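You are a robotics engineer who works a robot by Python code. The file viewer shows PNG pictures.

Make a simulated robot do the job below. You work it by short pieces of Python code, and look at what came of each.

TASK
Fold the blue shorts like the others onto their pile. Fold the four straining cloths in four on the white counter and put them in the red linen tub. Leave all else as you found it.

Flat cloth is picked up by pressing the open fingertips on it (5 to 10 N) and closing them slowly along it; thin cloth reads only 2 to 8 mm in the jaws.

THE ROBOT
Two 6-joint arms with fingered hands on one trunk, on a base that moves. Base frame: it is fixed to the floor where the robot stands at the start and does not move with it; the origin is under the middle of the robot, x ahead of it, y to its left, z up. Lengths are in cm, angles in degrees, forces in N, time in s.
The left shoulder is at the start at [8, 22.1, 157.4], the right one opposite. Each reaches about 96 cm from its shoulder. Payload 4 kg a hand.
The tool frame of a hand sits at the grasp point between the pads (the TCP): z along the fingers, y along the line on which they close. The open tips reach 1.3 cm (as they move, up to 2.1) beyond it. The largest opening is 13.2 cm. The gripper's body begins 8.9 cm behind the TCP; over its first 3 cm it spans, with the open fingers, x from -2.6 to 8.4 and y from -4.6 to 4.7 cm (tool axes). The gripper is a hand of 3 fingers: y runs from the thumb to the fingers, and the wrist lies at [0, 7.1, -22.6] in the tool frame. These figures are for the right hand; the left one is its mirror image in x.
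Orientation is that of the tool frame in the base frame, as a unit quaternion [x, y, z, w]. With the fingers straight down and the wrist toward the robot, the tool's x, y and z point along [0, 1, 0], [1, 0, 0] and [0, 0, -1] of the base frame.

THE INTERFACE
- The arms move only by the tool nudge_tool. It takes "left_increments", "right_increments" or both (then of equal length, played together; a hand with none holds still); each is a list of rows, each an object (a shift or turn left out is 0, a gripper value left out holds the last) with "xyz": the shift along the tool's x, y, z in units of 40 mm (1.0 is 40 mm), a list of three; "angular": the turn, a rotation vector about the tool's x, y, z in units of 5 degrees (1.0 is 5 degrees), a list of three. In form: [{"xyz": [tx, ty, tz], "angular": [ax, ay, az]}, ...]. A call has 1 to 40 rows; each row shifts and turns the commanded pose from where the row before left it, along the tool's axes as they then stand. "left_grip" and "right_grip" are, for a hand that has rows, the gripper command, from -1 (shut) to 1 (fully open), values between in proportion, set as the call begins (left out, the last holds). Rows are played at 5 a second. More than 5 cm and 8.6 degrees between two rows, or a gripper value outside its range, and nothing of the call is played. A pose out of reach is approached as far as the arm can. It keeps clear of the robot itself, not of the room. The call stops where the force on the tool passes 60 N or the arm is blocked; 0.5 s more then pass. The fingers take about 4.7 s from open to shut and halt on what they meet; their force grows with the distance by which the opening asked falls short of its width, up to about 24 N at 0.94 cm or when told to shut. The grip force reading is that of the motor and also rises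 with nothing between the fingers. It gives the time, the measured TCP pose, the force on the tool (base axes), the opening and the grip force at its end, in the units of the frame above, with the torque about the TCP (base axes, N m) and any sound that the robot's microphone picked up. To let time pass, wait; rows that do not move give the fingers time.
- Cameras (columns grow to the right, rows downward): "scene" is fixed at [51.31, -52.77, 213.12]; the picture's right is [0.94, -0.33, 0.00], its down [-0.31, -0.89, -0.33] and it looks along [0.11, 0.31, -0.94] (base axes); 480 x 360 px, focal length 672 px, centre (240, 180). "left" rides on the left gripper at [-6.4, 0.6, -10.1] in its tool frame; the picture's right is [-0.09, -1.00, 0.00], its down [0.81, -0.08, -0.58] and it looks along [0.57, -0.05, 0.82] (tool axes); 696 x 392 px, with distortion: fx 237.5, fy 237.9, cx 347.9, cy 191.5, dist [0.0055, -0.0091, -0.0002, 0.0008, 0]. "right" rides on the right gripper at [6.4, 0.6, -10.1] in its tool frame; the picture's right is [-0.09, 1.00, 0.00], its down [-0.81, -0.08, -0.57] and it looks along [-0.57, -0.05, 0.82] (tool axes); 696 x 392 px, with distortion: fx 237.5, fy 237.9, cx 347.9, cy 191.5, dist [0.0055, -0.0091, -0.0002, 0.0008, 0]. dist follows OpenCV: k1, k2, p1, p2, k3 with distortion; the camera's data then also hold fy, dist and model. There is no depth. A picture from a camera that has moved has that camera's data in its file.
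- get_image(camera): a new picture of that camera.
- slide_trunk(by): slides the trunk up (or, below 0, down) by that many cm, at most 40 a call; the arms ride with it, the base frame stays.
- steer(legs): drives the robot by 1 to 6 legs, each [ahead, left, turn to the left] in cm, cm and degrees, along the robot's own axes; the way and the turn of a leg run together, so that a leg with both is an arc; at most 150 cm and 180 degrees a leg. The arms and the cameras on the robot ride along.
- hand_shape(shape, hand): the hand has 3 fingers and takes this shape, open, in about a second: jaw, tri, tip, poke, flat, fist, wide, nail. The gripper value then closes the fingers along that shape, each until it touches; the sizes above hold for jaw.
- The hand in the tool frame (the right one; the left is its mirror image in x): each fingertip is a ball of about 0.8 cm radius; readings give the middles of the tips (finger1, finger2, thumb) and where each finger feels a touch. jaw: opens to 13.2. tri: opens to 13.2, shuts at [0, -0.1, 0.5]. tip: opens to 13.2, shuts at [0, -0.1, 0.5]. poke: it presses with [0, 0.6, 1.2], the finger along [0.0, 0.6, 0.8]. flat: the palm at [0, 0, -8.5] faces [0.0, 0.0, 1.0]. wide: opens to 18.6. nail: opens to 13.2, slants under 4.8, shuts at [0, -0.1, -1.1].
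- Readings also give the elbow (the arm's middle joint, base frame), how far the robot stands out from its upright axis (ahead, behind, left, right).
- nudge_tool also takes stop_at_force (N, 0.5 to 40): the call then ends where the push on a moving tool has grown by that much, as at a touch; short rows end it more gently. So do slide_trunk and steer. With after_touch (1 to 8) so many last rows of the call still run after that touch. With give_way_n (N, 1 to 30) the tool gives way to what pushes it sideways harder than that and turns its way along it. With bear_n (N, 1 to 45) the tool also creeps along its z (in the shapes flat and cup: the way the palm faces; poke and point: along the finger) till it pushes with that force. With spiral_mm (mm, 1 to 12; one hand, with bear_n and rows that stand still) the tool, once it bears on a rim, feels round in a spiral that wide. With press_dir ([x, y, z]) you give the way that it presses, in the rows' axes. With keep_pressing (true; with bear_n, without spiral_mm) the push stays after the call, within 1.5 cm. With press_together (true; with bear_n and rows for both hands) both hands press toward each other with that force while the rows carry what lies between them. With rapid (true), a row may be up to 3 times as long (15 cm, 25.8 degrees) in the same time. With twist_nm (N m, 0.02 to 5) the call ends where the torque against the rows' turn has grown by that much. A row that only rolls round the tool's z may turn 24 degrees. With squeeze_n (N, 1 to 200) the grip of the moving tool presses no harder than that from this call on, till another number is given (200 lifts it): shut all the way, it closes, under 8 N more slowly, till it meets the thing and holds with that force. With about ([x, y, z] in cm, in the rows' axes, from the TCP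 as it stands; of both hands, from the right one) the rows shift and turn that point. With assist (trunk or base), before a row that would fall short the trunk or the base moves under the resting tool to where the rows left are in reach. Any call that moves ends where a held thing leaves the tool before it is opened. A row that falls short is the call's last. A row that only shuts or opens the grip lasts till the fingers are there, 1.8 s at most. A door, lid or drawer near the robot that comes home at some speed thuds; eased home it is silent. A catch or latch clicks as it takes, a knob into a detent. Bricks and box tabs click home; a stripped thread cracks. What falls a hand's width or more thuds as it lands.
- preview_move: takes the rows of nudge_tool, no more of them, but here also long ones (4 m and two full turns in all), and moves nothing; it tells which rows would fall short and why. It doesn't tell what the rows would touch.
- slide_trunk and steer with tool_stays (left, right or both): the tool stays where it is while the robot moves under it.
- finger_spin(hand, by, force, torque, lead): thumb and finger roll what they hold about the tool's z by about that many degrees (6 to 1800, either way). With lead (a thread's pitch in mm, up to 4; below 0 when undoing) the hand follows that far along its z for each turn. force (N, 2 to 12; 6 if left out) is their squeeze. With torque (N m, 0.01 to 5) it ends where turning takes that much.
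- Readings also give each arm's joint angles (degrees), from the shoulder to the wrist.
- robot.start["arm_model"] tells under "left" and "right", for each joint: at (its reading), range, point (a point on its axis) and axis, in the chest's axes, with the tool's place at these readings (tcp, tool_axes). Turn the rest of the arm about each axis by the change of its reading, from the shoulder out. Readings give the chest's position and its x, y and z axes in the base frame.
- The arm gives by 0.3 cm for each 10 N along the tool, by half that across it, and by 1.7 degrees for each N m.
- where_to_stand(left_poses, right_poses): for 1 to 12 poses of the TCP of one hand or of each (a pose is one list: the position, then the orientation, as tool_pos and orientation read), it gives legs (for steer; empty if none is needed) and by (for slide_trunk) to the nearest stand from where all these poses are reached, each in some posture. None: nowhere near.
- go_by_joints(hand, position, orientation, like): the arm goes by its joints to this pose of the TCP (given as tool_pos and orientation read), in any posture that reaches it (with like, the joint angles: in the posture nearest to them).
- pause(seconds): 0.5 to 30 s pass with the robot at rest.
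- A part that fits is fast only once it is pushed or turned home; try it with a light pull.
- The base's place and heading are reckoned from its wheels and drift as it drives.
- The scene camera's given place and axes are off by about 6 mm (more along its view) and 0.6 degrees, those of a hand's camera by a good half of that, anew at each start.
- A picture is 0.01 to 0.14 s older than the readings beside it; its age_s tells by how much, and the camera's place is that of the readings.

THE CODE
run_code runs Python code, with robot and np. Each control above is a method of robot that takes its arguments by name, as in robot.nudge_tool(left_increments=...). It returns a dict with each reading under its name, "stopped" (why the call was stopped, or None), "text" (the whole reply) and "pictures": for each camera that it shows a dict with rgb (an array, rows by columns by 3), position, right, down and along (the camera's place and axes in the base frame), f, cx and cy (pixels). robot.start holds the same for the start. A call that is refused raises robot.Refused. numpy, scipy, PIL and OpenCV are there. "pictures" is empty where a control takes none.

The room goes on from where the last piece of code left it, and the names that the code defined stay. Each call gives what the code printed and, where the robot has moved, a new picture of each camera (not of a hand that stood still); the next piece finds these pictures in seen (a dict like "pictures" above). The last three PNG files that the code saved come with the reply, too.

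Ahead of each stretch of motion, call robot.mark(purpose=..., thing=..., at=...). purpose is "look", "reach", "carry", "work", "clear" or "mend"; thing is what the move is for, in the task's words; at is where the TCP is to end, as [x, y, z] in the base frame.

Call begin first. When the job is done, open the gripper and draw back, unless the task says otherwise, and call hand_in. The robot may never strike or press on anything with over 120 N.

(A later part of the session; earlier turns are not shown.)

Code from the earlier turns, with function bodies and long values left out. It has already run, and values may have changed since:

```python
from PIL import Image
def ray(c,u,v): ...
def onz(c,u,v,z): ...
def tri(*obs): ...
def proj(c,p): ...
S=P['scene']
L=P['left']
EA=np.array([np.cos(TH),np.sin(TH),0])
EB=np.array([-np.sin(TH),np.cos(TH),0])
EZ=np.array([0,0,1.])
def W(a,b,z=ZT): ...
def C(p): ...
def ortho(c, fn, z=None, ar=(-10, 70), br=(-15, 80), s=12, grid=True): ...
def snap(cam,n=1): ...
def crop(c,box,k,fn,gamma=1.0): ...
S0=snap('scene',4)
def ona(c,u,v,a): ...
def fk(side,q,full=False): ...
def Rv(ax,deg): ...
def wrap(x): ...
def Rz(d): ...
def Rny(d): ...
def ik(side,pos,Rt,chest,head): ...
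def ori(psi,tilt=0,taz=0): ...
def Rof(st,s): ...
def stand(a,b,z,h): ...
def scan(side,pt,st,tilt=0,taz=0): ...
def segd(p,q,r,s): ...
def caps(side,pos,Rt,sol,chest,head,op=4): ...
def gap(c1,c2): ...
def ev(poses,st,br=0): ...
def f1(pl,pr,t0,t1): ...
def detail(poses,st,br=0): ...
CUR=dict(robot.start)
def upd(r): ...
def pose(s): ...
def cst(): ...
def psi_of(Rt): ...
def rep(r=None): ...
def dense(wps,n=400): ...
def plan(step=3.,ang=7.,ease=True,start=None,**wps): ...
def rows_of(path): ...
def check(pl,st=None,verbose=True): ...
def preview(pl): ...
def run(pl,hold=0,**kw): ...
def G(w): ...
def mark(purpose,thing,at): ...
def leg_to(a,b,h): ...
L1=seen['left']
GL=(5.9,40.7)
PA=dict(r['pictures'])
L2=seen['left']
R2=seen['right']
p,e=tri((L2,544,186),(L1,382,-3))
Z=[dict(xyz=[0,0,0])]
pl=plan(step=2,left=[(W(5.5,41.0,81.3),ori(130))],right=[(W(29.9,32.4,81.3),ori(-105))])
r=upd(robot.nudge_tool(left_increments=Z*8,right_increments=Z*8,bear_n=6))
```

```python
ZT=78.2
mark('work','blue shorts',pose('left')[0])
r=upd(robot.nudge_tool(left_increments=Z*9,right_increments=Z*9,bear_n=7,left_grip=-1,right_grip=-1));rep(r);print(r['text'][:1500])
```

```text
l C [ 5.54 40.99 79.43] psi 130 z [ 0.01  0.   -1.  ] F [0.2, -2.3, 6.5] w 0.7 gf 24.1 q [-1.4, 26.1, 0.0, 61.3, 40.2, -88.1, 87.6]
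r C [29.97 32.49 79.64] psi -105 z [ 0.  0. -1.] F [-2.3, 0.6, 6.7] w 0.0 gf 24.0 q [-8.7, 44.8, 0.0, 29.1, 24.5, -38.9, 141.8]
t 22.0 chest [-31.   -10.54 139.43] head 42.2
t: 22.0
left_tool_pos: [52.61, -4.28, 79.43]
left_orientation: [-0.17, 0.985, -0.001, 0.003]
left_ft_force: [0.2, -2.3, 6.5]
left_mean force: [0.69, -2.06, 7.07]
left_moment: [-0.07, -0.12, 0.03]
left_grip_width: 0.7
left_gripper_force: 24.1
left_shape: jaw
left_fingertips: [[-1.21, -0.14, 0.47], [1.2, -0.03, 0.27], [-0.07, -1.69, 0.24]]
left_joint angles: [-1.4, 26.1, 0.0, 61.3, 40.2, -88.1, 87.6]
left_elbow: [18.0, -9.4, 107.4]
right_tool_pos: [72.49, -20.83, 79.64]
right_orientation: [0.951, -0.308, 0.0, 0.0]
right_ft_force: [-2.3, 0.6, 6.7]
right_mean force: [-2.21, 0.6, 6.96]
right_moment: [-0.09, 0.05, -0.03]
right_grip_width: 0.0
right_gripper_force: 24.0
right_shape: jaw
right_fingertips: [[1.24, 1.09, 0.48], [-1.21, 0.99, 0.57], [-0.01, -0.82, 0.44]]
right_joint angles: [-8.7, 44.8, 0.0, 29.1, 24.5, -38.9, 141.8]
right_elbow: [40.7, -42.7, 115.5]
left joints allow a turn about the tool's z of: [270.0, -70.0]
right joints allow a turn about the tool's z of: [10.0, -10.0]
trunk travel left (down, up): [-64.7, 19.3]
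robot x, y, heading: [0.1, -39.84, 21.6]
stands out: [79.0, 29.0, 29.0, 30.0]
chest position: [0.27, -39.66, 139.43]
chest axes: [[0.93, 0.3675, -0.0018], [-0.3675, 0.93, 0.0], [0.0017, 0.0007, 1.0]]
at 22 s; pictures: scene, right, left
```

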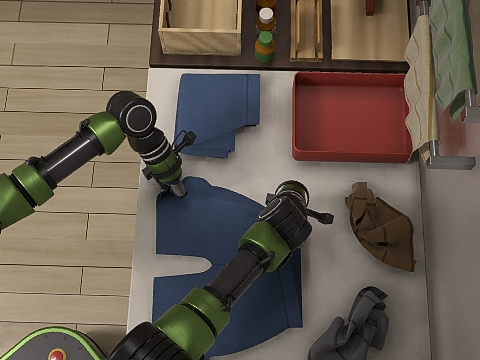

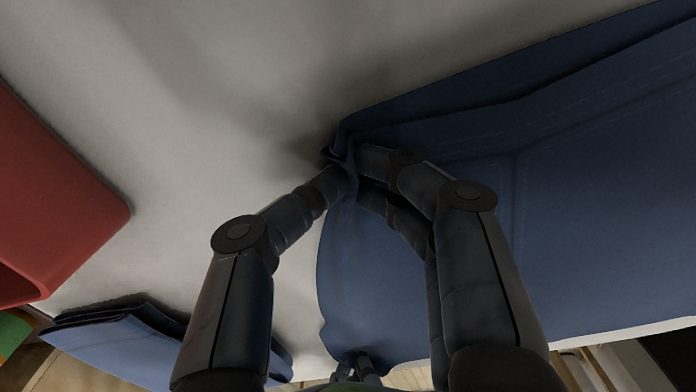

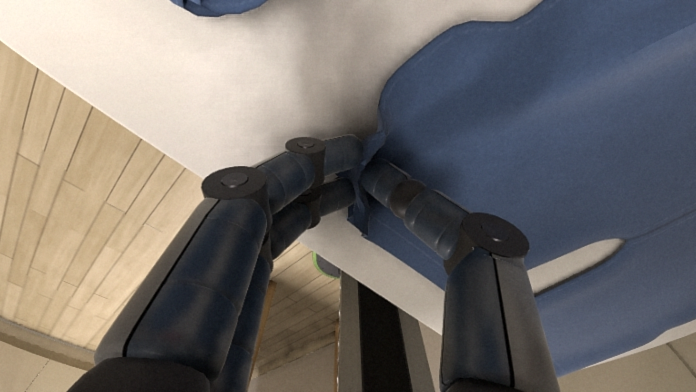

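```python
S3=seen['scene']
ortho(S3,'s.png',z=78.7,ar=(-5,45),br=(0,50),s=18)
crop(seen['left'],(280,60,480,280),4,'a.png',0.6);crop(seen['right'],(260,70,460,260),4,'b.png',0.5)
for n,(u,v) in dict(hemL=(475,521),hemin=(459,767),hemin2=(451,844),waistL=(894,643),waistR=(894,1005),crotch=(628,811)).items(): print('S',n,C(onz(S0,u/3-.33,v/3-.33,78.7)))
```

```text
S hemL [ 3.   43.23 78.7 ]
S hemin [ 2.98 25.45 78.7 ]
S hemin2 [ 2.77 20.18 78.7 ]
S waistL [32.62 34.81 78.7 ]
S waistR [32.41 10.16 78.7 ]
S crotch [14.57 22.65 78.7 ]
at 22 s; pictures: s.png, a.png, b.png
```

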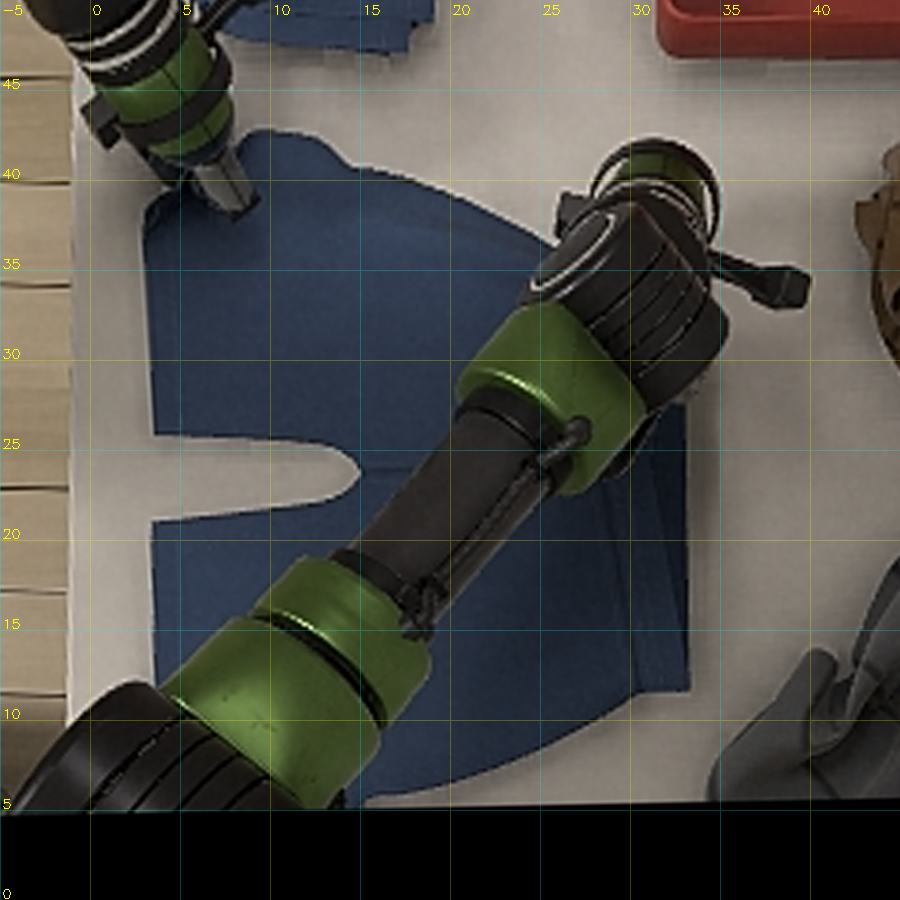

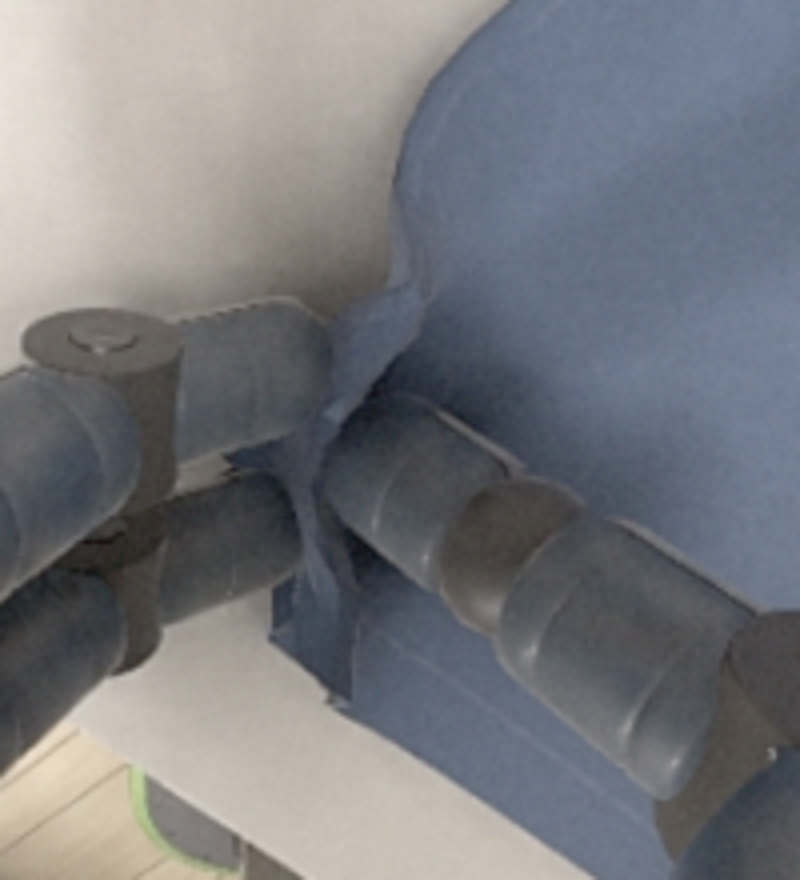

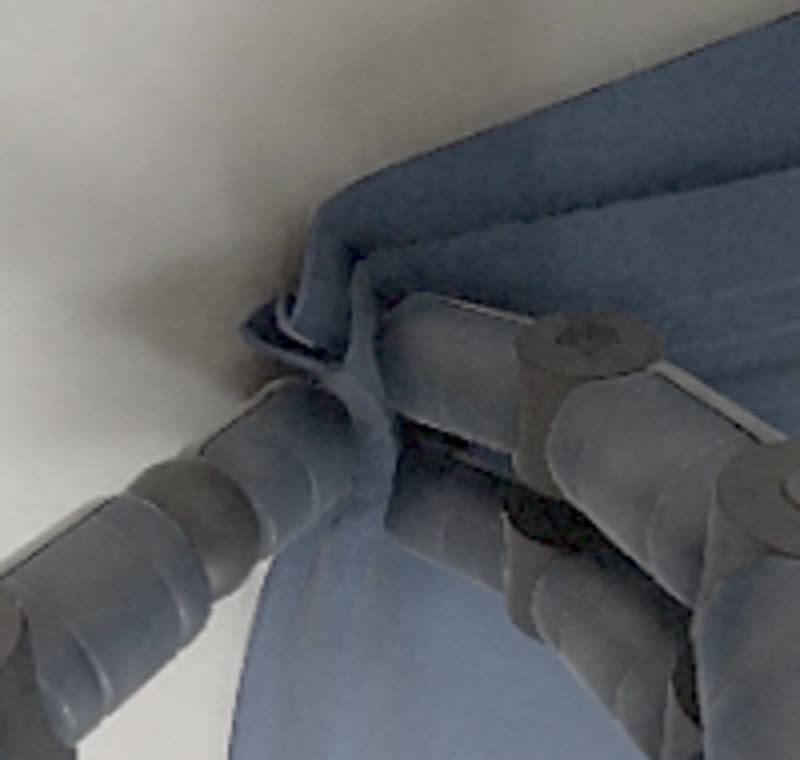

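```python
def foldpath(pe_l,pe_r,tl,tr):
    l0=C(pose('left')[0]);r0=C(pose('right')[0]);l1=np.array([6.6,8.6,81.3]);r1=np.array([30.6,16.6,81.3])
    Lw=[];Rw=[]
    for th in(25,55,90,125,155,180):
        f=(1-np.cos(np.radians(th)))/2;h=np.sin(np.radians(th));g=th/180
        Lw.append((W(*(l0+(l1-l0)*f+[0,0,11.5*h])),ori(130+(pe_l-130)*g,tl*g,90)))
        Rw.append((W(*(r0+(r1-r0)*f+[0,0,6*h])),ori(-105+(pe_r+105)*g,tr*g,90)))
    return plan(step=2.2,ang=5,left=Lw,right=Rw)
for a in[(130,-105,20,20),(100,-90,15,30),(90,-85,20,35),(75,-80,10,35),(75,-80,25,40),(60,-80,15,40)]:
    print(a,end=' ');check(foldpath(*a))
```

```text
(130, -105, 20, 20) rows 22 margin {'left': (17.3, 8), 'right': (14.0, 1)} jump {'left': 6, 'right': 7} gap (5.4, 20) unreach [] qend {'left': [-49, 7, 0, 92, 9, -73, 132], 'right': [11, 13, 0, 77, 51, -54, 121]}
(100, -90, 15, 30) rows 22 margin {'left': (9.2, 11), 'right': (14.3, 1)} jump {'left': 5, 'right': 7} gap (7.7, 19) unreach [] qend {'left': [-44, 12, 0, 87, 24, -90, 103], 'right': [15, 14, 0, 71, 70, -63, 94]}
(90, -85, 20, 35) rows 22 margin {'left': (6.9, 11), 'right': (14.6, 1)} jump {'left': 5, 'right': 8} gap (7.6, 20) unreach [] qend {'left': [-46, 14, 0, 84, 20, -96, 97], 'right': [17, 14, 0, 68, 77, -67, 85]}
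(75, -80, 10, 35) rows 22 margin {'left': (1.5, 12), 'right': (14.5, 1)} jump {'left': 4, 'right': 7} gap (9.1, 20) unreach [] qend {'left': [-42, 17, 0, 80, 30, -105, 81], 'right': [17, 15, 0, 67, 77, -70, 81]}
(75, -80, 25, 40) rows 22 margin {'left': (2.7, 13), 'right': (14.8, 1)} jump {'left': 5, 'right': 8} gap (6.9, 22) unreach [] qend {'left': [-49, 17, 0, 79, 16, -104, 87], 'right': [19, 15, 0, 64, 83, -72, 75]}
(60, -80, 15, 40) rows 22 margin {'left': (-3.1, 14), 'right': (14.8, 1)} jump {'left': 5, 'right': 8} gap (7.9, 20) unreach [] qend {'left': [-45, 20, 0, 75, 23, -112, 71], 'right': [19, 15, 0, 64, 83, -72, 75]}
at 22 s; pictures: none, as the robot has not moved
```

```python
pl=foldpath(85,-83,22,33);check(pl)
mark('work','blue shorts',W(6.6,8.6,81.3))
r=run(pl)
```

```text
rows 22 margin {'left': (5.5, 12), 'right': (14.4, 1)} jump {'left': 5, 'right': 7} gap (7.1, 21) unreach [] qend {'left': [-47, 15, 0, 82, 18, -98, 93], 'right': [17, 15, 0, 68, 74, -68, 85]}
l C [ 6.72  8.51 80.92] psi 85 z [-0.    0.38 -0.93] F [1.0, 0.5, 0.8] w 0.62 gf 24.6 q [-47.7, 14.4, 0.0, 82.8, 18.0, -98.3, 93.6]
r C [30.56 16.29 81.07] psi -82 z [-0.01  0.54 -0.84] F [-2.4, 0.4, -1.0] w 0.0 gf 23.9 q [16.7, 13.9, 0.0, 69.8, 73.8, -68.7, 86.0]
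t 27.0 chest [-30.87 -10.64 139.42] head 42.2
at 27 s; pictures: scene, right, left
```

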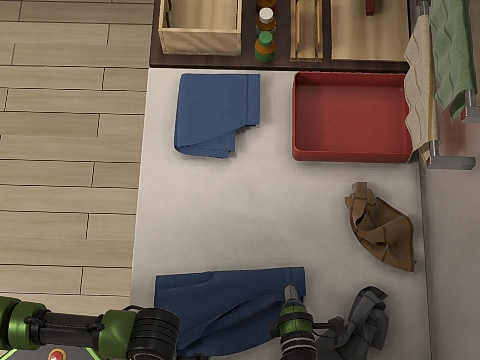

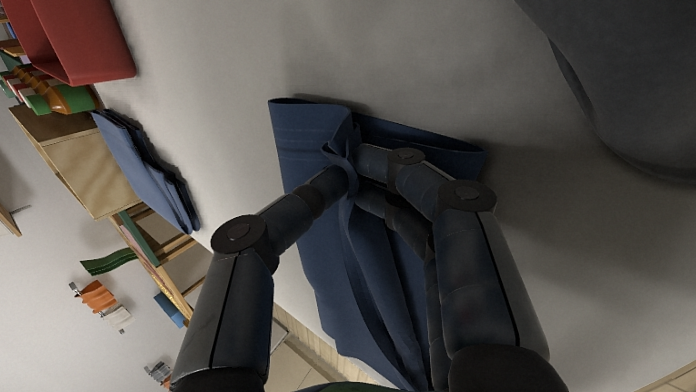

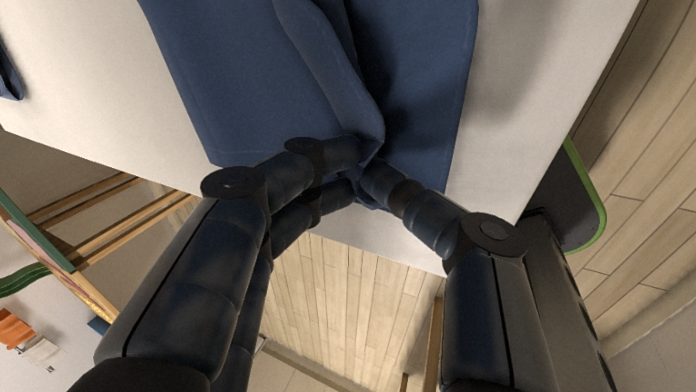

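```python
S4=seen['scene'];L4=seen['left'];R4=seen['right']
def bright(c,g=0.6):
    c=dict(c);c['rgb']=((c['rgb']/255.)**g*255).astype(np.uint8);return c
ortho(bright(S4),'s.png',z=78.9,ar=(-5,45),br=(0,30),s=20)
ortho(bright(L4),'l.png',z=78.7,ar=(-3,25),br=(-3,28),s=24)
ortho(bright(R4,.5),'r.png',z=78.7,ar=(5,40),br=(-3,28),s=24)
```

```text
at 27 s; pictures: s.png, l.png, r.png
```

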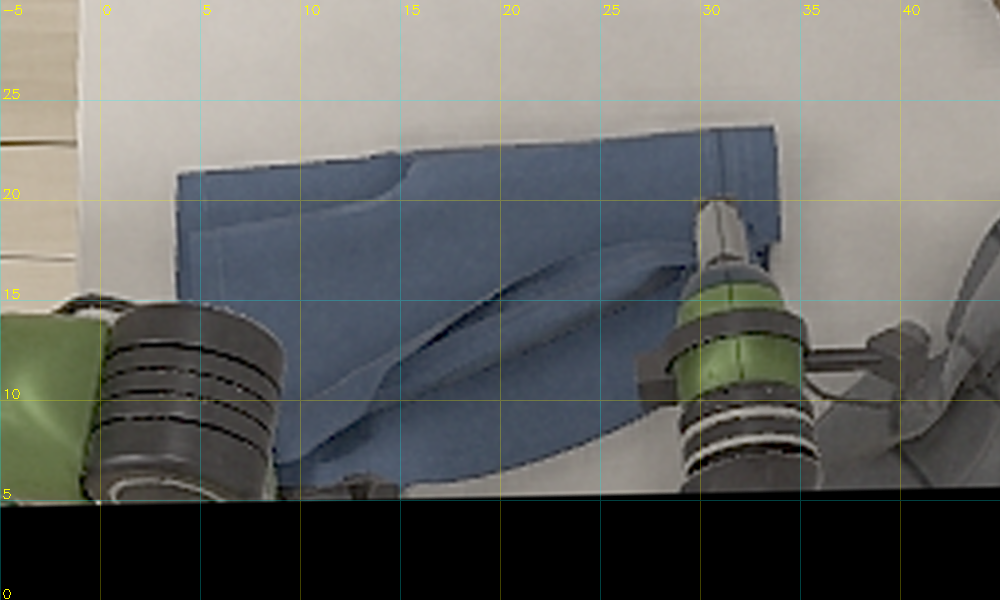

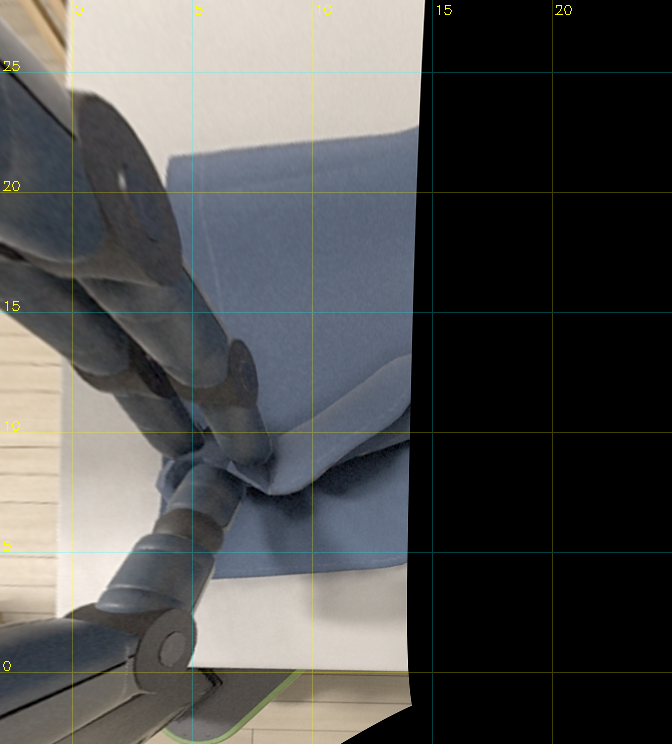

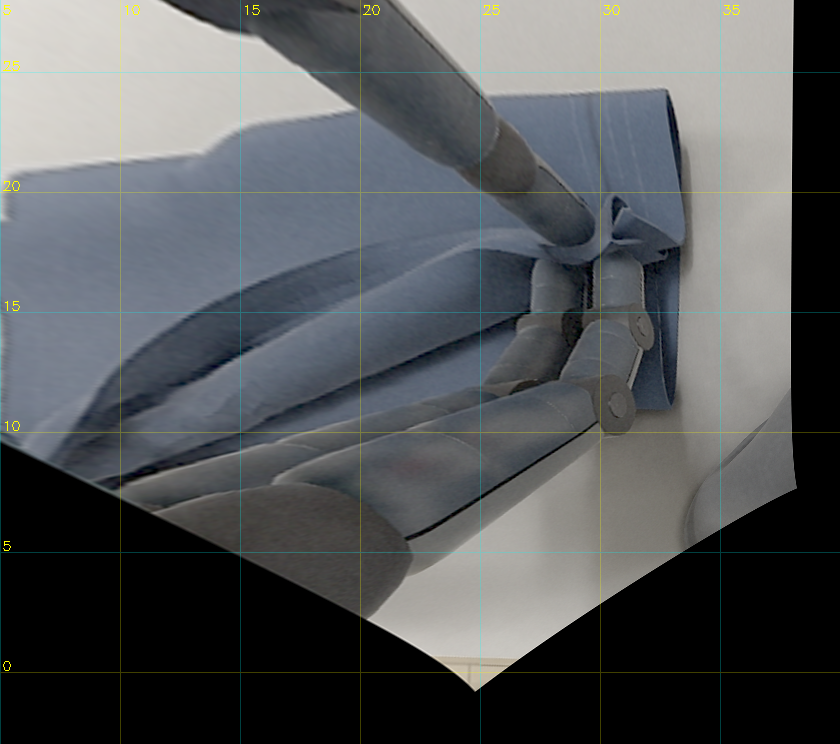

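```python
mark('clear','blue shorts',W(6,0.5,86))
pl=plan(step=1.0,ang=4,left=[(W(6.6,8.4,80.7),ori(87,12,90)),(W(6.2,5,80.6),ori(90,0,90)),(W(5.8,1.2,80.7),ori(92)),(W(5.8,-0.5,83),ori(95)),(W(6,-1,87),ori(100))],
   right=[(W(30.6,16.2,80.8),ori(-85,18,90)),(W(30.7,12.5,80.7),ori(-88,0,90)),(W(30.8,8.8,80.7),ori(-90)),(W(30.5,7,83),ori(-92)),(W(30,6.5,87),ori(-95))])
check(pl)
r=run(pl,left_grip=G(2.2),right_grip=G(2.2))
```

```text
rows 21 margin {'left': (17.1, 1), 'right': (32.2, 21)} jump {'left': 3, 'right': 5} gap (2.6, 21) unreach [] qend {'left': [-48, 12, 0, 94, 38, -92, 113], 'right': [14, 12, 0, 94, 33, -83, 126]}
l C [ 5.88 -0.86 87.  ] psi 100 z [-0.01  0.   -1.  ] F [-0.2, -0.5, -0.1] w 2.38 gf 0.1 q [-48.6, 11.4, 0.0, 95.5, 37.9, -93.1, 113.3]
r C [29.98  6.73 87.04] psi -95 z [ 0.    0.01 -1.  ] F [0.0, -0.5, 0.1] w 2.18 gf 0.1 q [13.9, 11.3, 0.0, 95.7, 33.0, -83.2, 126.2]
t 32.5 chest [-30.88 -10.64 139.42] head 42.2
at 32 s; pictures: scene, right, left
```

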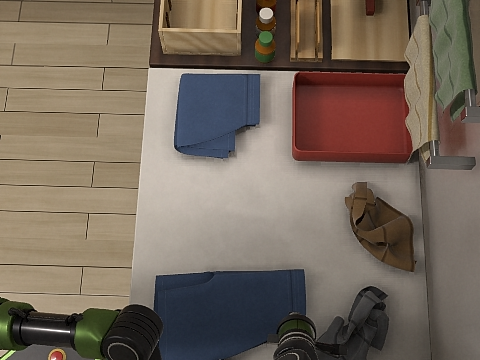

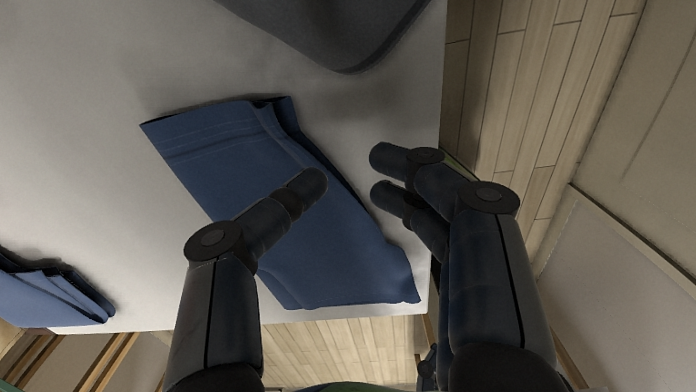

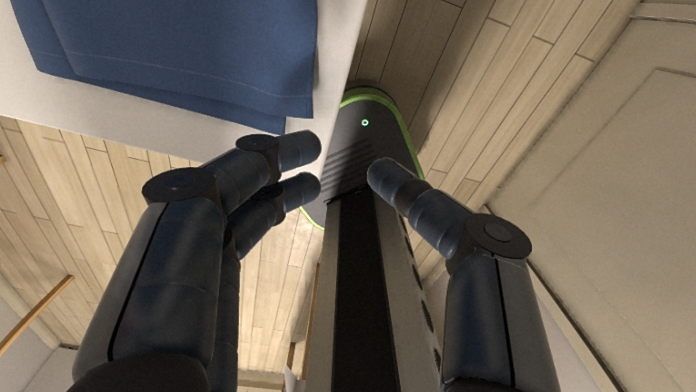

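```python
S5=seen['scene'];L5=seen['left'];R5=seen['right']
ortho(bright(S5),'s.png',z=78.9,ar=(-5,45),br=(0,30),s=20)
ortho(bright(R5,.5),'r.png',z=78.9,ar=(-2,40),br=(-3,28),s=24)
crop(R5,(120,80,440,320),4,'a.png',.55)
for n,a,b in [('pile waist near',(778,372),(392,130)),('pile leg',(683,473),(560,31)),('pile leg2',(704,451),(522,52)),('pile fold',(524,440),(738,180))]:
    print(n,C(tri((S,a[0]/3-.33,a[1]/3-.33),(L,b[0]/2-.25,b[1]/2-.25))[0]))
print(C(onz(L,620/2,401/2,81.3)),C(onz(S,779/3,224/3,81.3)),C(onz(S5,180.5,73.5,81.3)))
```

```text
pile waist near [24.27 53.82 81.48]
pile leg [17.71 46.04 81.56]
pile leg2 [19.1  47.63 81.66]
pile fold [ 6.88 48.14 81.75]
[ 7.55 65.01 81.3 ] [24.32 65.78 81.3 ] [ 6.91 65.71 81.3 ]
at 32 s; pictures: s.png, r.png, a.png
```

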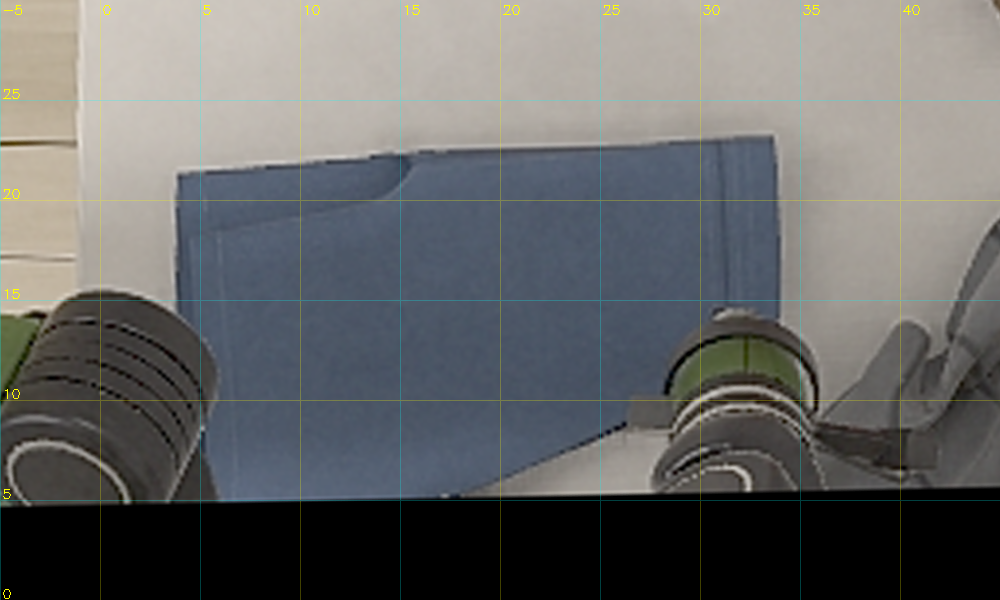

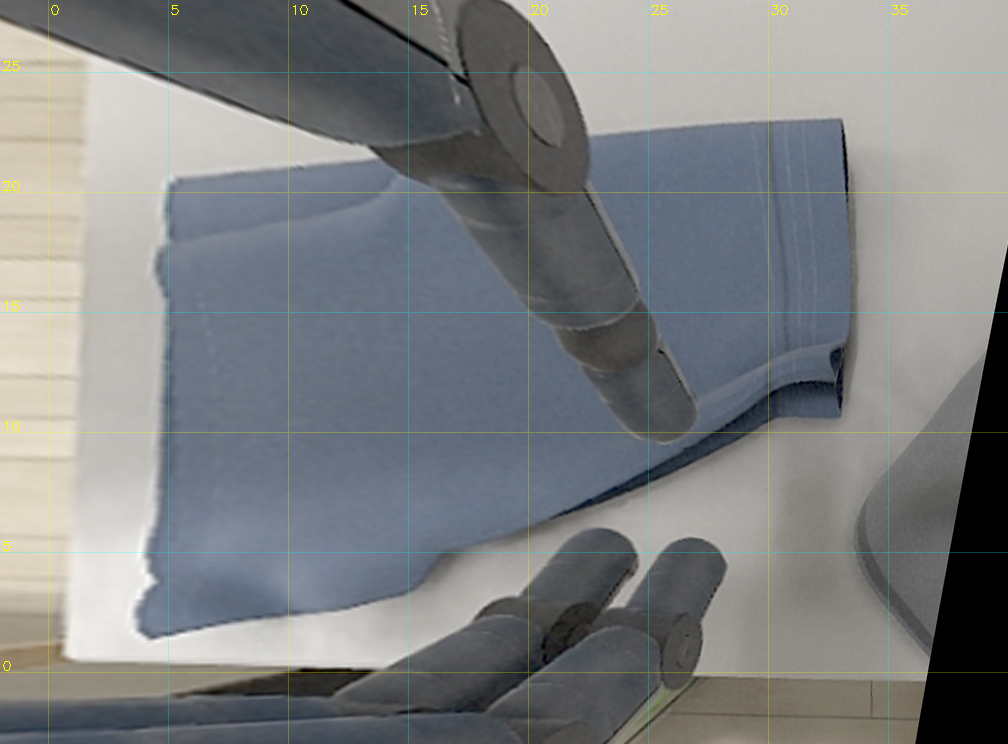

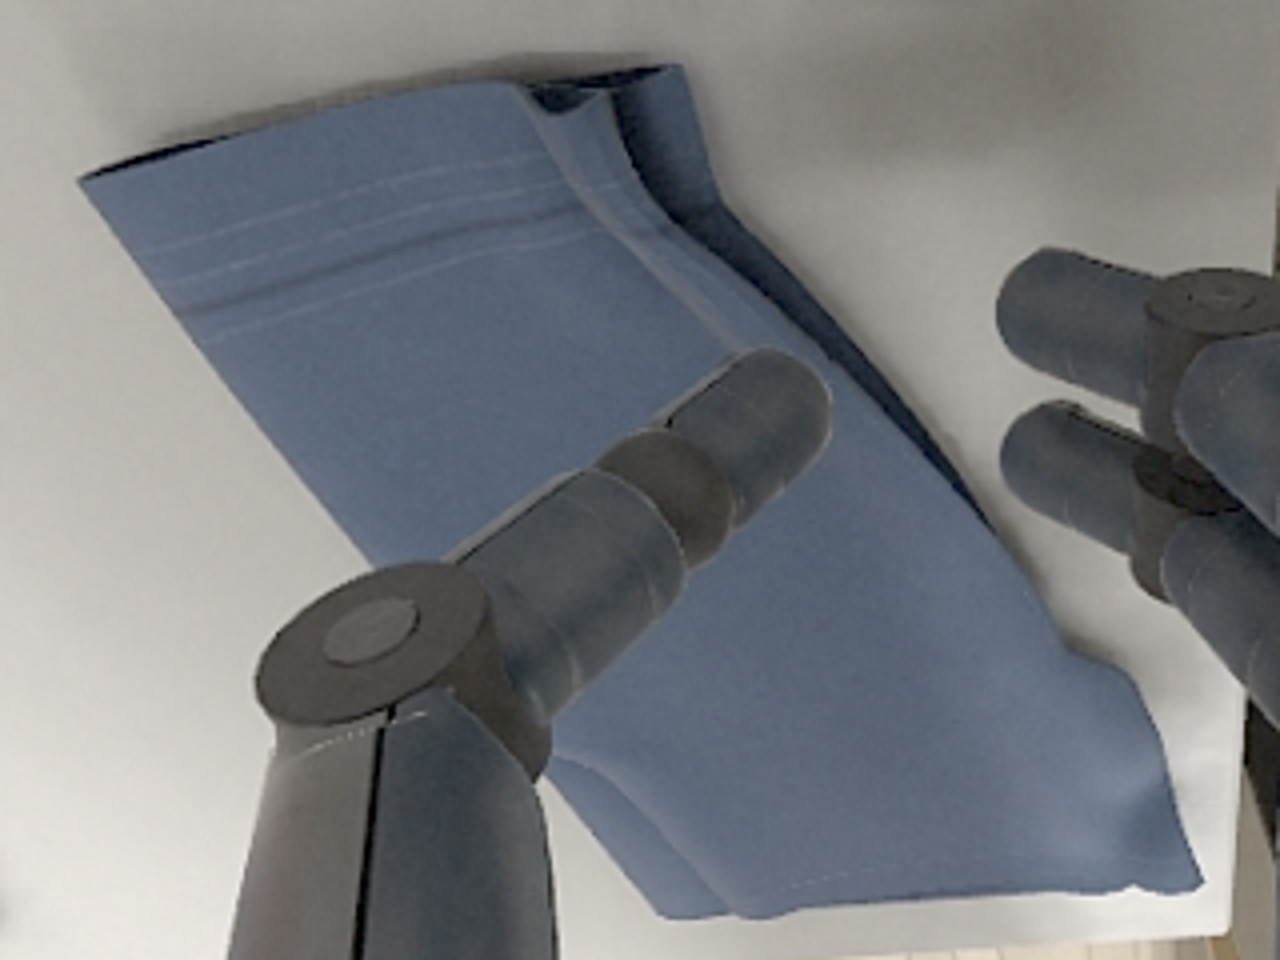

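```python
PL=(15.9,19.3);PR=(16.3,7.6)
for pl_,pr_ in[(165,0),(172,-10),(160,-15),(165,10)]:
    detail([dict(left=(W(*PL,79.9),ori(pl_,5,-90)),right=(W(*PR,79.9),ori(pr_,5,90))),
            dict(left=(W(*PL,85),ori(pl_,5,-90)),right=(W(*PR,85),ori(pr_,5,90))),
            dict(left=(W(*PL,101),ori(pl_,30,-10)),right=(W(*PR,101),ori(pr_,30,10)))],cst());print()
```

```text
l q=[-28  20  70  27 -57 145] m=27 r q=[   3    8   87   33 -122   48] m=-7 gap -0.2 (np.int64(2), np.int64(3))
 l q=[-28  20  79  25 -65 149] m=23 r q=[   3    9   95   36 -129   54] m=-14 gap -0.2 (np.int64(2), np.int64(3))
 l q=[-25   9 111  34 -58 146] m=26 r q=[  -9    6  128   16 -136   61] m=-21 gap -0.1 (np.int64(2), np.int64(3))

 l q=[-29  20  71  21 -55 154] m=18 r q=[   4    7   88   37 -117   57] m=-2 gap 0.3 (np.int64(2), np.int64(3))
 l q=[-29  19  80  19 -63 158] m=14 r q=[   4    7   96   40 -124   63] m=-9 gap 0.3 (np.int64(2), np.int64(3))
 l q=[-26   8 112  28 -56 155] m=17 r q=[  -8    5  130   20 -131   70] m=-16 gap 0.4 (np.int64(2), np.int64(3))

 l q=[-28  21  69  30 -59 139] m=33 r q=[   5    6   89   38 -115   61] m=-0 gap 0.6 (np.int64(2), np.int64(3))
 l q=[-28  21  78  28 -67 143] m=29 r q=[   5    7   97   41 -122   67] m=-7 gap 0.6 (np.int64(2), np.int64(3))
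 l q=[-24   9 111  38 -60 140] m=32 r q=[  -7    4  130   22 -128   74] m=-13 gap 0.7 (np.int64(2), np.int64(3))

 l q=[-28  20  70  27 -57 145] m=27 r q=[   2    9   86   28 -125   38] m=-10 gap -0.2 (np.int64(2), np.int64(3))
 l q=[-28  20  79  25 -65 149] m=23 r q=[   2   10   94   31 -133   44] m=-18 gap -0.2 (np.int64(2), np.int64(3))
 l q=[-25   9 111  34 -58 146] m=26 r q=[ -10    8  127   11 -141   51] m=-26 gap -0.2 (np.int64(2), np.int64(3))
at 32 s; pictures: none, as the robot has not moved
```

```python
for pl_,pr_ in[(172,180),(175,185)]:
    detail([dict(left=(W(*PL,79.9),ori(pl_,4,-90)),right=(W(*PR,79.9),ori(pr_,4,90))),
            dict(left=(W(*PL,101),ori(pl_,30,-10)),right=(W(*PR,101),ori(pr_,30,10)))],cst());print()
pl=plan(step=3,ang=8.2,left=[(W(7,5,88),ori(115)),(W(9,12,88),ori(130)),(W(11,17,88),ori(145)),(W(14,19.3,87),ori(160,2,-90)),(W(*PL,84.5),ori(173,4,-90))],
   right=[(W(33,10,90),ori(-35,18,50)),(W(34,11,91),ori(30,25,50)),(W(31,10,90),ori(90,15,50)),(W(23,8,87),ori(140,6,70)),(W(*PR,84.5),ori(182,4,90))])
check(pl);preview(pl);
```

```text
l q=[-30  19  72  20 -55 155] m=17 r q=[ -12   -6  103  -31  -71 -121] m=44 gap 3.4 (np.int64(2), np.int64(2))
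 l q=[-26   8 112  28 -56 155] m=17 r q=[ -28   -8  131  -61  -83 -123] m=16 gap 3.8 (np.int64(2), np.int64(2))

 l q=[-30  19  72  18 -54 159] m=13 r q=[ -12   -7  104  -29  -68 -126] m=43 gap 3.4 (np.int64(2), np.int64(2))
 l q=[-27   8 112  26 -55 159] m=13 r q=[ -28   -9  132  -59  -80 -127] m=15 gap 3.8 (np.int64(2), np.int64(2))

rows 36 margin {'left': (13.1, 36), 'right': (-11.1, 19)} jump {'left': 3, 'right': 9} gap (2.6, 0) unreach [] qend {'left': [-30, 19, 0, 80, 18, -62, 159], 'right': [-12, -6, 0, 111, -30, -77, -127]}
right hand would fall short: row 12, 13, 14, 15, 16, 17, 18, 19, 20, 21, 22, 23, 24, 25, 26, 27, 28, 30 (row 12: joint 5 at its end (1 is at the shoulder); short by 0.3 cm and 7.0 degrees; the last pose is in reach with the trunk moved by -15.0 cm; with assist the robot looks for a place from which the rows are in reach)
left fingertips at the last pose, as now bent (base frame): [[53.4, -26.3, 83.8], [52.4, -28.4, 84.0], [56.4, -29.2, 84.1]]
right fingertips at the last pose, as now bent (base frame): [[48.8, -39.9, 83.8], [49.6, -37.6, 84.0], [52.9, -40.0, 84.0]]
at 32 s; pictures: scene
```

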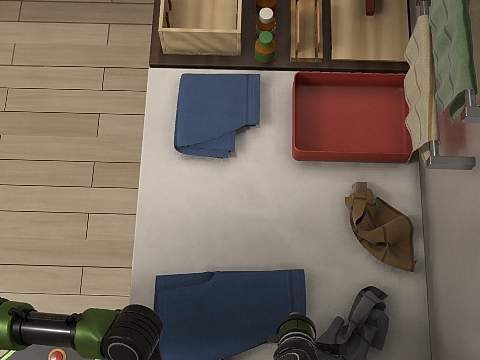

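```python
def fkw(side,q,st=None):
    st=st or cst();p,Rt=fk(side,q);return Rz(st[1])@p+st[0],Rz(st[1])@Rt
def jway(side,tgt,n=6,br=0,q6off=0,lift=0,frm=None):
    st=cst();p0,R0=frm or pose(side)
    so=ik(side,p0,R0,*st);qc=np.array(CUR[side+'_joint angles'],float)
    q0=min(so,key=lambda x:np.abs(x[0]-qc).sum())[0] if so else qc
    q1=ik(side,*tgt,*st)[br][0];out=[]
    for i in range(1,n):
        f=i/n;q=q0+(q1-q0)*f;q[5]+=q6off*np.sin(np.pi*f);p,Rt=fkw(side,q);out.append((p+[0,0,lift*np.sin(np.pi*f)],Rt))
    return out+[tgt]
rw=jway('right',(W(*PR,84.5),ori(182,4,90)),n=6,q6off=-24)
for p,Rt in rw: print(C(p),round(psi_of(Rt)),np.degrees(np.arccos(-Rt[2,2])).round())
pl=plan(step=3,ang=8.2,left=[(W(7,4,88),ori(110)),(W(8,10,88),ori(122)),(W(9,15,88),ori(135)),(W(11,19,88),ori(148)),(W(14,20,87),ori(161,2,-90)),(W(*PL,84.5),ori(173,4,-90))],right=rw)
check(pl);preview(pl);
```

```text
[31.27  4.96 86.09] -55 24.0
[30.32  7.47 86.36] -11 37.0
[26.19 11.4  86.36] 41 42.0
[20.39 13.5  85.79] 95 40.0
[16.07 11.94 84.66] 142 28.0
[16.3  7.6 84.5] -178 4.0
rows 36 margin {'left': (13.1, 36), 'right': (11.3, 17)} jump {'left': 2, 'right': 8} gap (0.2, 26) unreach [] qend {'left': [-30, 19, 0, 80, 18, -62, 159], 'right': [-12, -6, 0, 111, -30, -77, -127]}
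every row is in reach
left fingertips at the last pose, as now bent (base frame): [[53.4, -26.3, 83.8], [52.4, -28.5, 84.0], [56.4, -29.2, 84.1]]
right fingertips at the last pose, as now bent (base frame): [[48.8, -39.8, 83.9], [49.5, -37.6, 84.0], [52.9, -39.9, 84.1]]
at 32 s; pictures: scene
```

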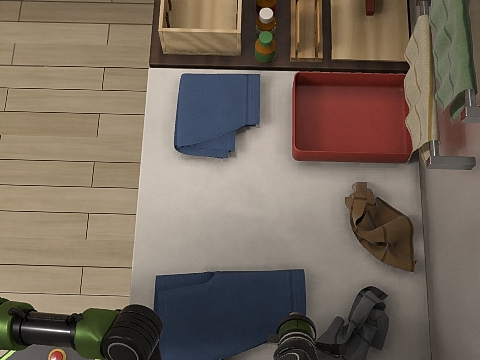

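```python
rw=jway('right',(W(*PR,83.5),ori(182,4,90)),n=6,q6off=-26,lift=2)
pl=plan(step=3,ang=8.2,left=[(W(6.5,6,88),ori(110)),(W(8,15,88),ori(122)),(W(10,22,88),ori(135)),(W(13,26,88),ori(148)),(W(15,24.5,87),ori(161,2,-90)),(W(*PL,83.5),ori(173,4,-90))],right=rw)
m,g,bad=check(pl)
if m>3 and g>2 and not bad:
    mark('reach','blue shorts',W(*PL,79.8))
    r=run(pl,left_grip=G(4.5),right_grip=G(4.5))
```

```text
rows 36 margin {'left': (13.7, 36), 'right': (6.8, 17)} jump {'left': 3, 'right': 8} gap (2.6, 0) unreach [] qend {'left': [-30, 19, 0, 78, 18, -60, 158], 'right': [-12, -6, 0, 109, -30, -75, -126]}
l C [15.91 19.25 83.42] psi 173 z [ 0.   -0.07 -1.  ] F [-0.3, -0.1, 0.1] w 4.49 gf 0.0 q [-29.9, 18.4, 0.0, 79.4, 17.6, -60.6, 159.0]
r C [16.26  7.61 83.49] psi -178 z [ 0.    0.07 -1.  ] F [0.1, 0.1, -0.2] w 4.49 gf 0.1 q [-12.7, -6.5, 0.0, 110.0, -30.1, -76.1, -125.7]
t 40.2 chest [-30.93 -10.6  139.42] head 42.2
at 40 s; pictures: scene, right, left
```

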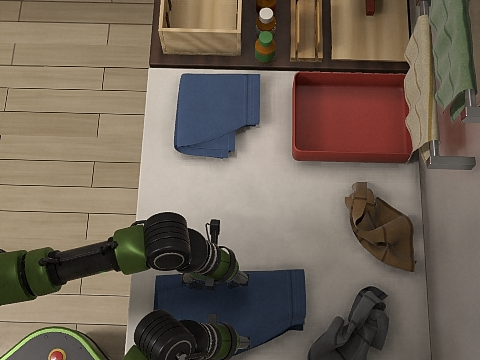

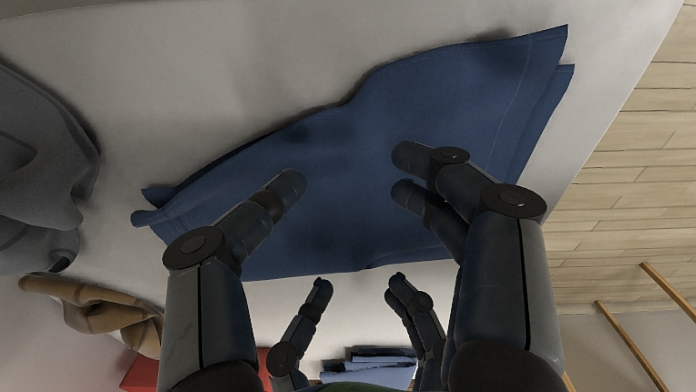

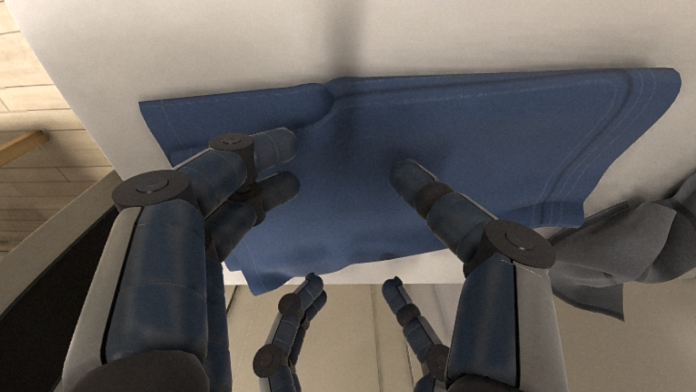

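```python
def press_pinch(sides,n=7,rows=6,crow=10):
    r=upd(robot.nudge_tool(**{s+'_increments':Z*rows for s in sides},bear_n=n));rep(r)
    r=upd(robot.nudge_tool(**{s+'_increments':Z*crow for s in sides},bear_n=n,**{s+'_grip':-1 for s in sides}));rep(r)
    print({s:r[s+'_fingertips'] for s in sides});return r
pl=plan(step=1.5,left=[(W(15.9,19.1,80.7),ori(173,3,-90))],right=[(W(16.3,7.7,80.7),ori(182,3,90))])
r=run(pl,stop_at_force=6)
mark('work','blue shorts',W(*PL,79.8))
r=press_pinch(['left','right'],n=8,rows=5,crow=9)
```

```text
l C [15.86 19.09 80.69] psi 173 z [-0.   -0.06 -1.  ] F [0.0, -0.2, 0.4] w 4.49 gf 0.1 q [-30.4, 18.4, 0.0, 75.1, 17.5, -56.4, 157.3]
r C [16.36  7.68 80.67] psi -178 z [ 0.    0.06 -1.  ] F [-0.2, 0.4, 0.0] w 4.49 gf 0.3 q [-12.8, -6.5, 0.0, 105.3, -31.0, -72.4, -123.3]
t 41.8 chest [-30.92 -10.59 139.42] head 42.2
l C [15.87 19.08 79.69] psi 173 z [ 0.   -0.05 -1.  ] F [-0.1, 1.0, 8.2] w 4.56 gf 0.0 q [-30.4, 18.7, 0.0, 72.7, 17.9, -54.4, 156.5]
r C [16.3   7.72 79.77] psi -178 z [ 0.    0.06 -1.  ] F [0.0, -1.3, 7.8] w 4.52 gf 0.0 q [-12.8, -6.3, 0.0, 103.5, -31.3, -71.0, -122.4]
t 43.1 chest [-31.11 -10.68 139.46] head 42.2
l C [15.89 19.03 79.65] psi 173 z [ 0.   -0.05 -1.  ] F [-0.1, -1.4, 7.6] w 0.55 gf 24.0 q [-30.4, 18.6, 0.0, 72.8, 18.0, -54.2, 156.4]
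r C [16.28  7.9  79.74] psi -178 z [ 0.01  0.06 -1.  ] F [0.6, 0.9, 8.0] w 0.62 gf 23.6 q [-13.1, -6.1, 0.0, 103.3, -31.5, -71.1, -122.3]
t 48.1 chest [-31.09 -10.68 139.43] head 42.2
{'left': [[-1.2, 0.27, 0.56], [1.21, 0.27, 0.35], [-0.02, -1.54, 0.3]], 'right': [[1.18, 0.76, 0.38], [-1.19, 0.64, 0.5], [0.01, -1.19, 0.29]]}
at 48 s; pictures: scene, right, left
```

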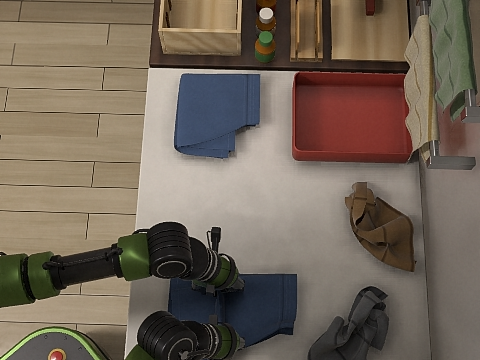

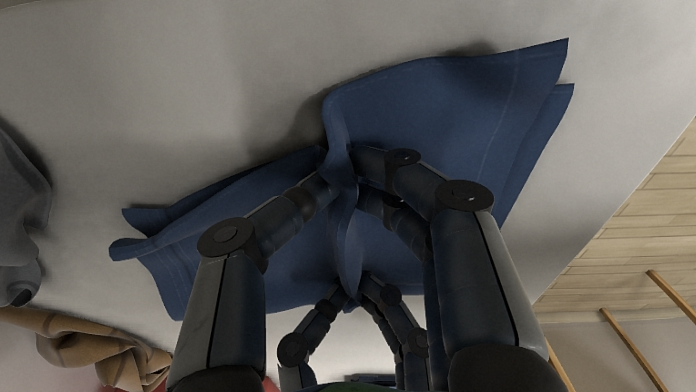

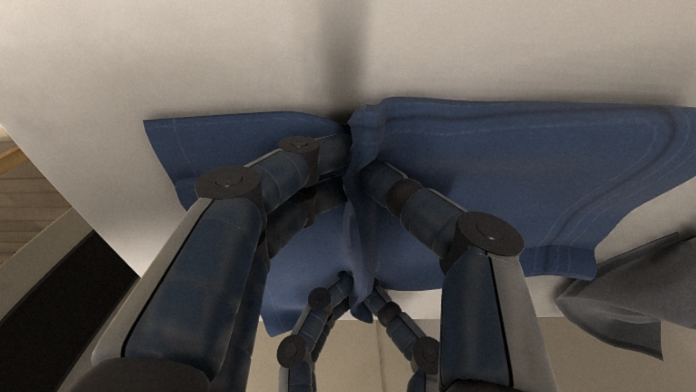

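```python
def oo(psi,fwd,lean=0):
    """heading psi, leaned sideways toward +b by lean, then forward toward +a by fwd"""
    return Rv(np.cross(-EZ,EA),fwd)@Rv(np.cross(-EZ,EB),lean)@ori(psi)
def placeposes(t):
    return [dict(left=(W(a,62.3,z),oo(173,tt,-3)),right=(W(a,51.1,z),oo(182,tt,3))) for a,z,tt in[(28,99,20),(18,91,(20+t)/2),(9.2,83.6,t),(4,90,t)]]
best=[]
for t in(25,40):
  for a in(-30,-34,-38,-42):
    for b in(24,28,32,36):
        for h in(0,10,20):
            m,g=ev(placeposes(t),stand(a,b,139.4,h));best.append((round(min(m,5*g),1),m,g,t,a,b,h))
best.sort(reverse=True)
for x in best[:10]:print(x)
print([x for x in best if x[-1]==0][:8])
```

```text
(12.5, 21.6, 2.5, 25, -42, 24, 20)
(12.5, 20.4, 2.5, 25, -38, 24, 20)
(12.5, 16.8, 2.5, 40, -42, 28, 20)
(12.5, 16.8, 2.5, 25, -42, 28, 20)
(12.5, 16.7, 2.5, 25, -42, 28, 0)
(12.5, 16.0, 2.5, 40, -42, 28, 10)
(12.5, 16.0, 2.5, 25, -42, 28, 10)
(12.5, 15.8, 2.5, 40, -38, 28, 20)
(12.5, 15.8, 2.5, 25, -38, 28, 20)
(12.5, 15.6, 2.5, 25, -38, 28, 10)
[(12.5, 16.7, 2.5, 25, -42, 28, 0), (12.0, 12.0, 2.5, 40, -42, 32, 0), (12.0, 12.0, 2.5, 25, -38, 32, 0), (12.0, 12.0, 2.5, 25, -42, 32, 0), (10.5, 12.3, 2.1, 25, -34, 32, 0), (10.5, 12.0, 2.1, 40, -38, 32, 0), (8.5, 16.7, 1.7, 40, -42, 28, 0), (8.5, 16.7, 1.7, 25, -38, 28, 0)]
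at 48 s; pictures: none, as the robot has not moved
```

```python
mark('carry','blue shorts',W(9.2,62.3,83.6))
pl=plan(step=2.2,ang=5,left=[(W(16.8,19.1,86),oo(173,4,-3)),(W(20,19.2,99),oo(173,20,-3))],right=[(W(17.2,7.85,86),oo(182,4,3)),(W(20.4,7.85,99),oo(182,20,3))])
m,g,bad=check(pl)
r=run(pl)
```

```text
rows 11 margin {'left': (12.4, 11), 'right': (21.1, 11)} jump {'left': 3, 'right': 3} gap (2.5, 2) unreach [] qend {'left': [-30, 18, 0, 100, 21, -61, 160], 'right': [-17, -2, 0, 126, -46, -82, -134]}
l C [20.07 19.07 98.5 ] psi 173 z [ 0.33 -0.05 -0.94] F [-0.6, -2.9, -1.0] w 0.47 gf 24.0 q [-29.9, 17.6, 0.0, 100.4, 19.7, -61.4, 160.5]
r C [20.56  7.79 98.61] psi -178 z [ 0.33  0.05 -0.94] F [0.8, 2.6, -0.8] w 0.62 gf 24.4 q [-17.1, -2.9, 0.0, 126.5, -45.5, -82.3, -134.0]
t 51.0 chest [-30.93 -10.58 139.42] head 42.2
at 51 s; pictures: scene, right, left
```

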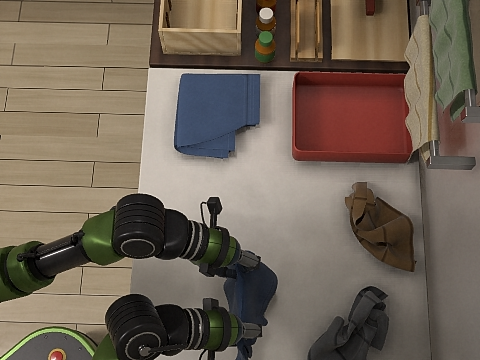

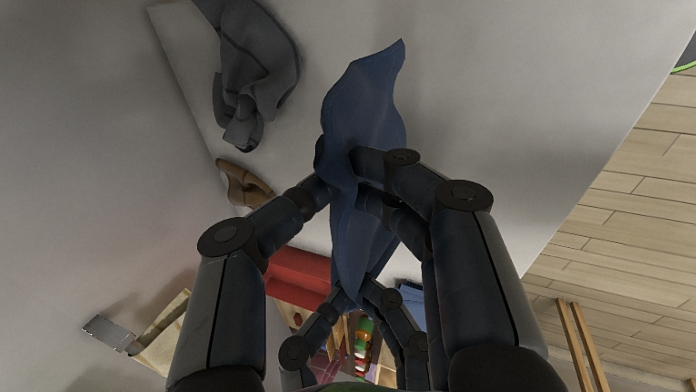

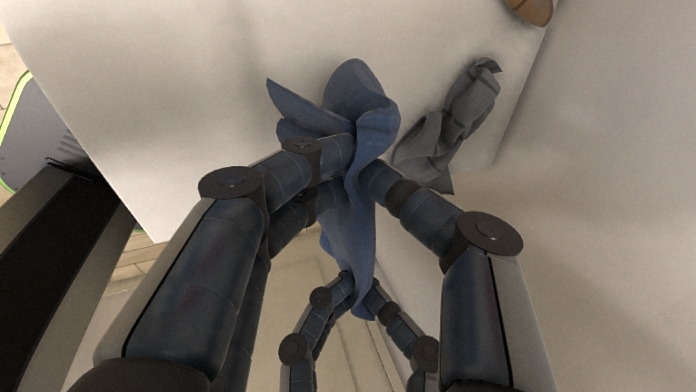

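```python
L6=seen['left'];R6=seen['right'];S6=seen['scene']
lg=leg_to(-35,30.5,0);print(lg)
r=upd(robot.steer(legs=[lg]));rep(r)
```

```text
[11.475398008876786, 40.824423164698096, -42.19999999999999]
l C [23.1  19.28 98.5 ] psi 132 z [ 0.22 -0.25 -0.94] F [-2.1, -1.5, -0.7] w 0.43 gf 24.1 q [-29.9, 17.5, 0.0, 100.4, 19.6, -61.4, 160.5]
r C [16.16 10.36 98.57] psi 142 z [ 0.29 -0.18 -0.94] F [2.4, 1.2, -0.3] w 0.62 gf 23.9 q [-17.3, -2.8, 0.0, 126.3, -45.9, -82.6, -133.8]
t 56.4 chest [-34.96  29.62 139.42] head 2.0
at 57 s; pictures: scene, right, left
```

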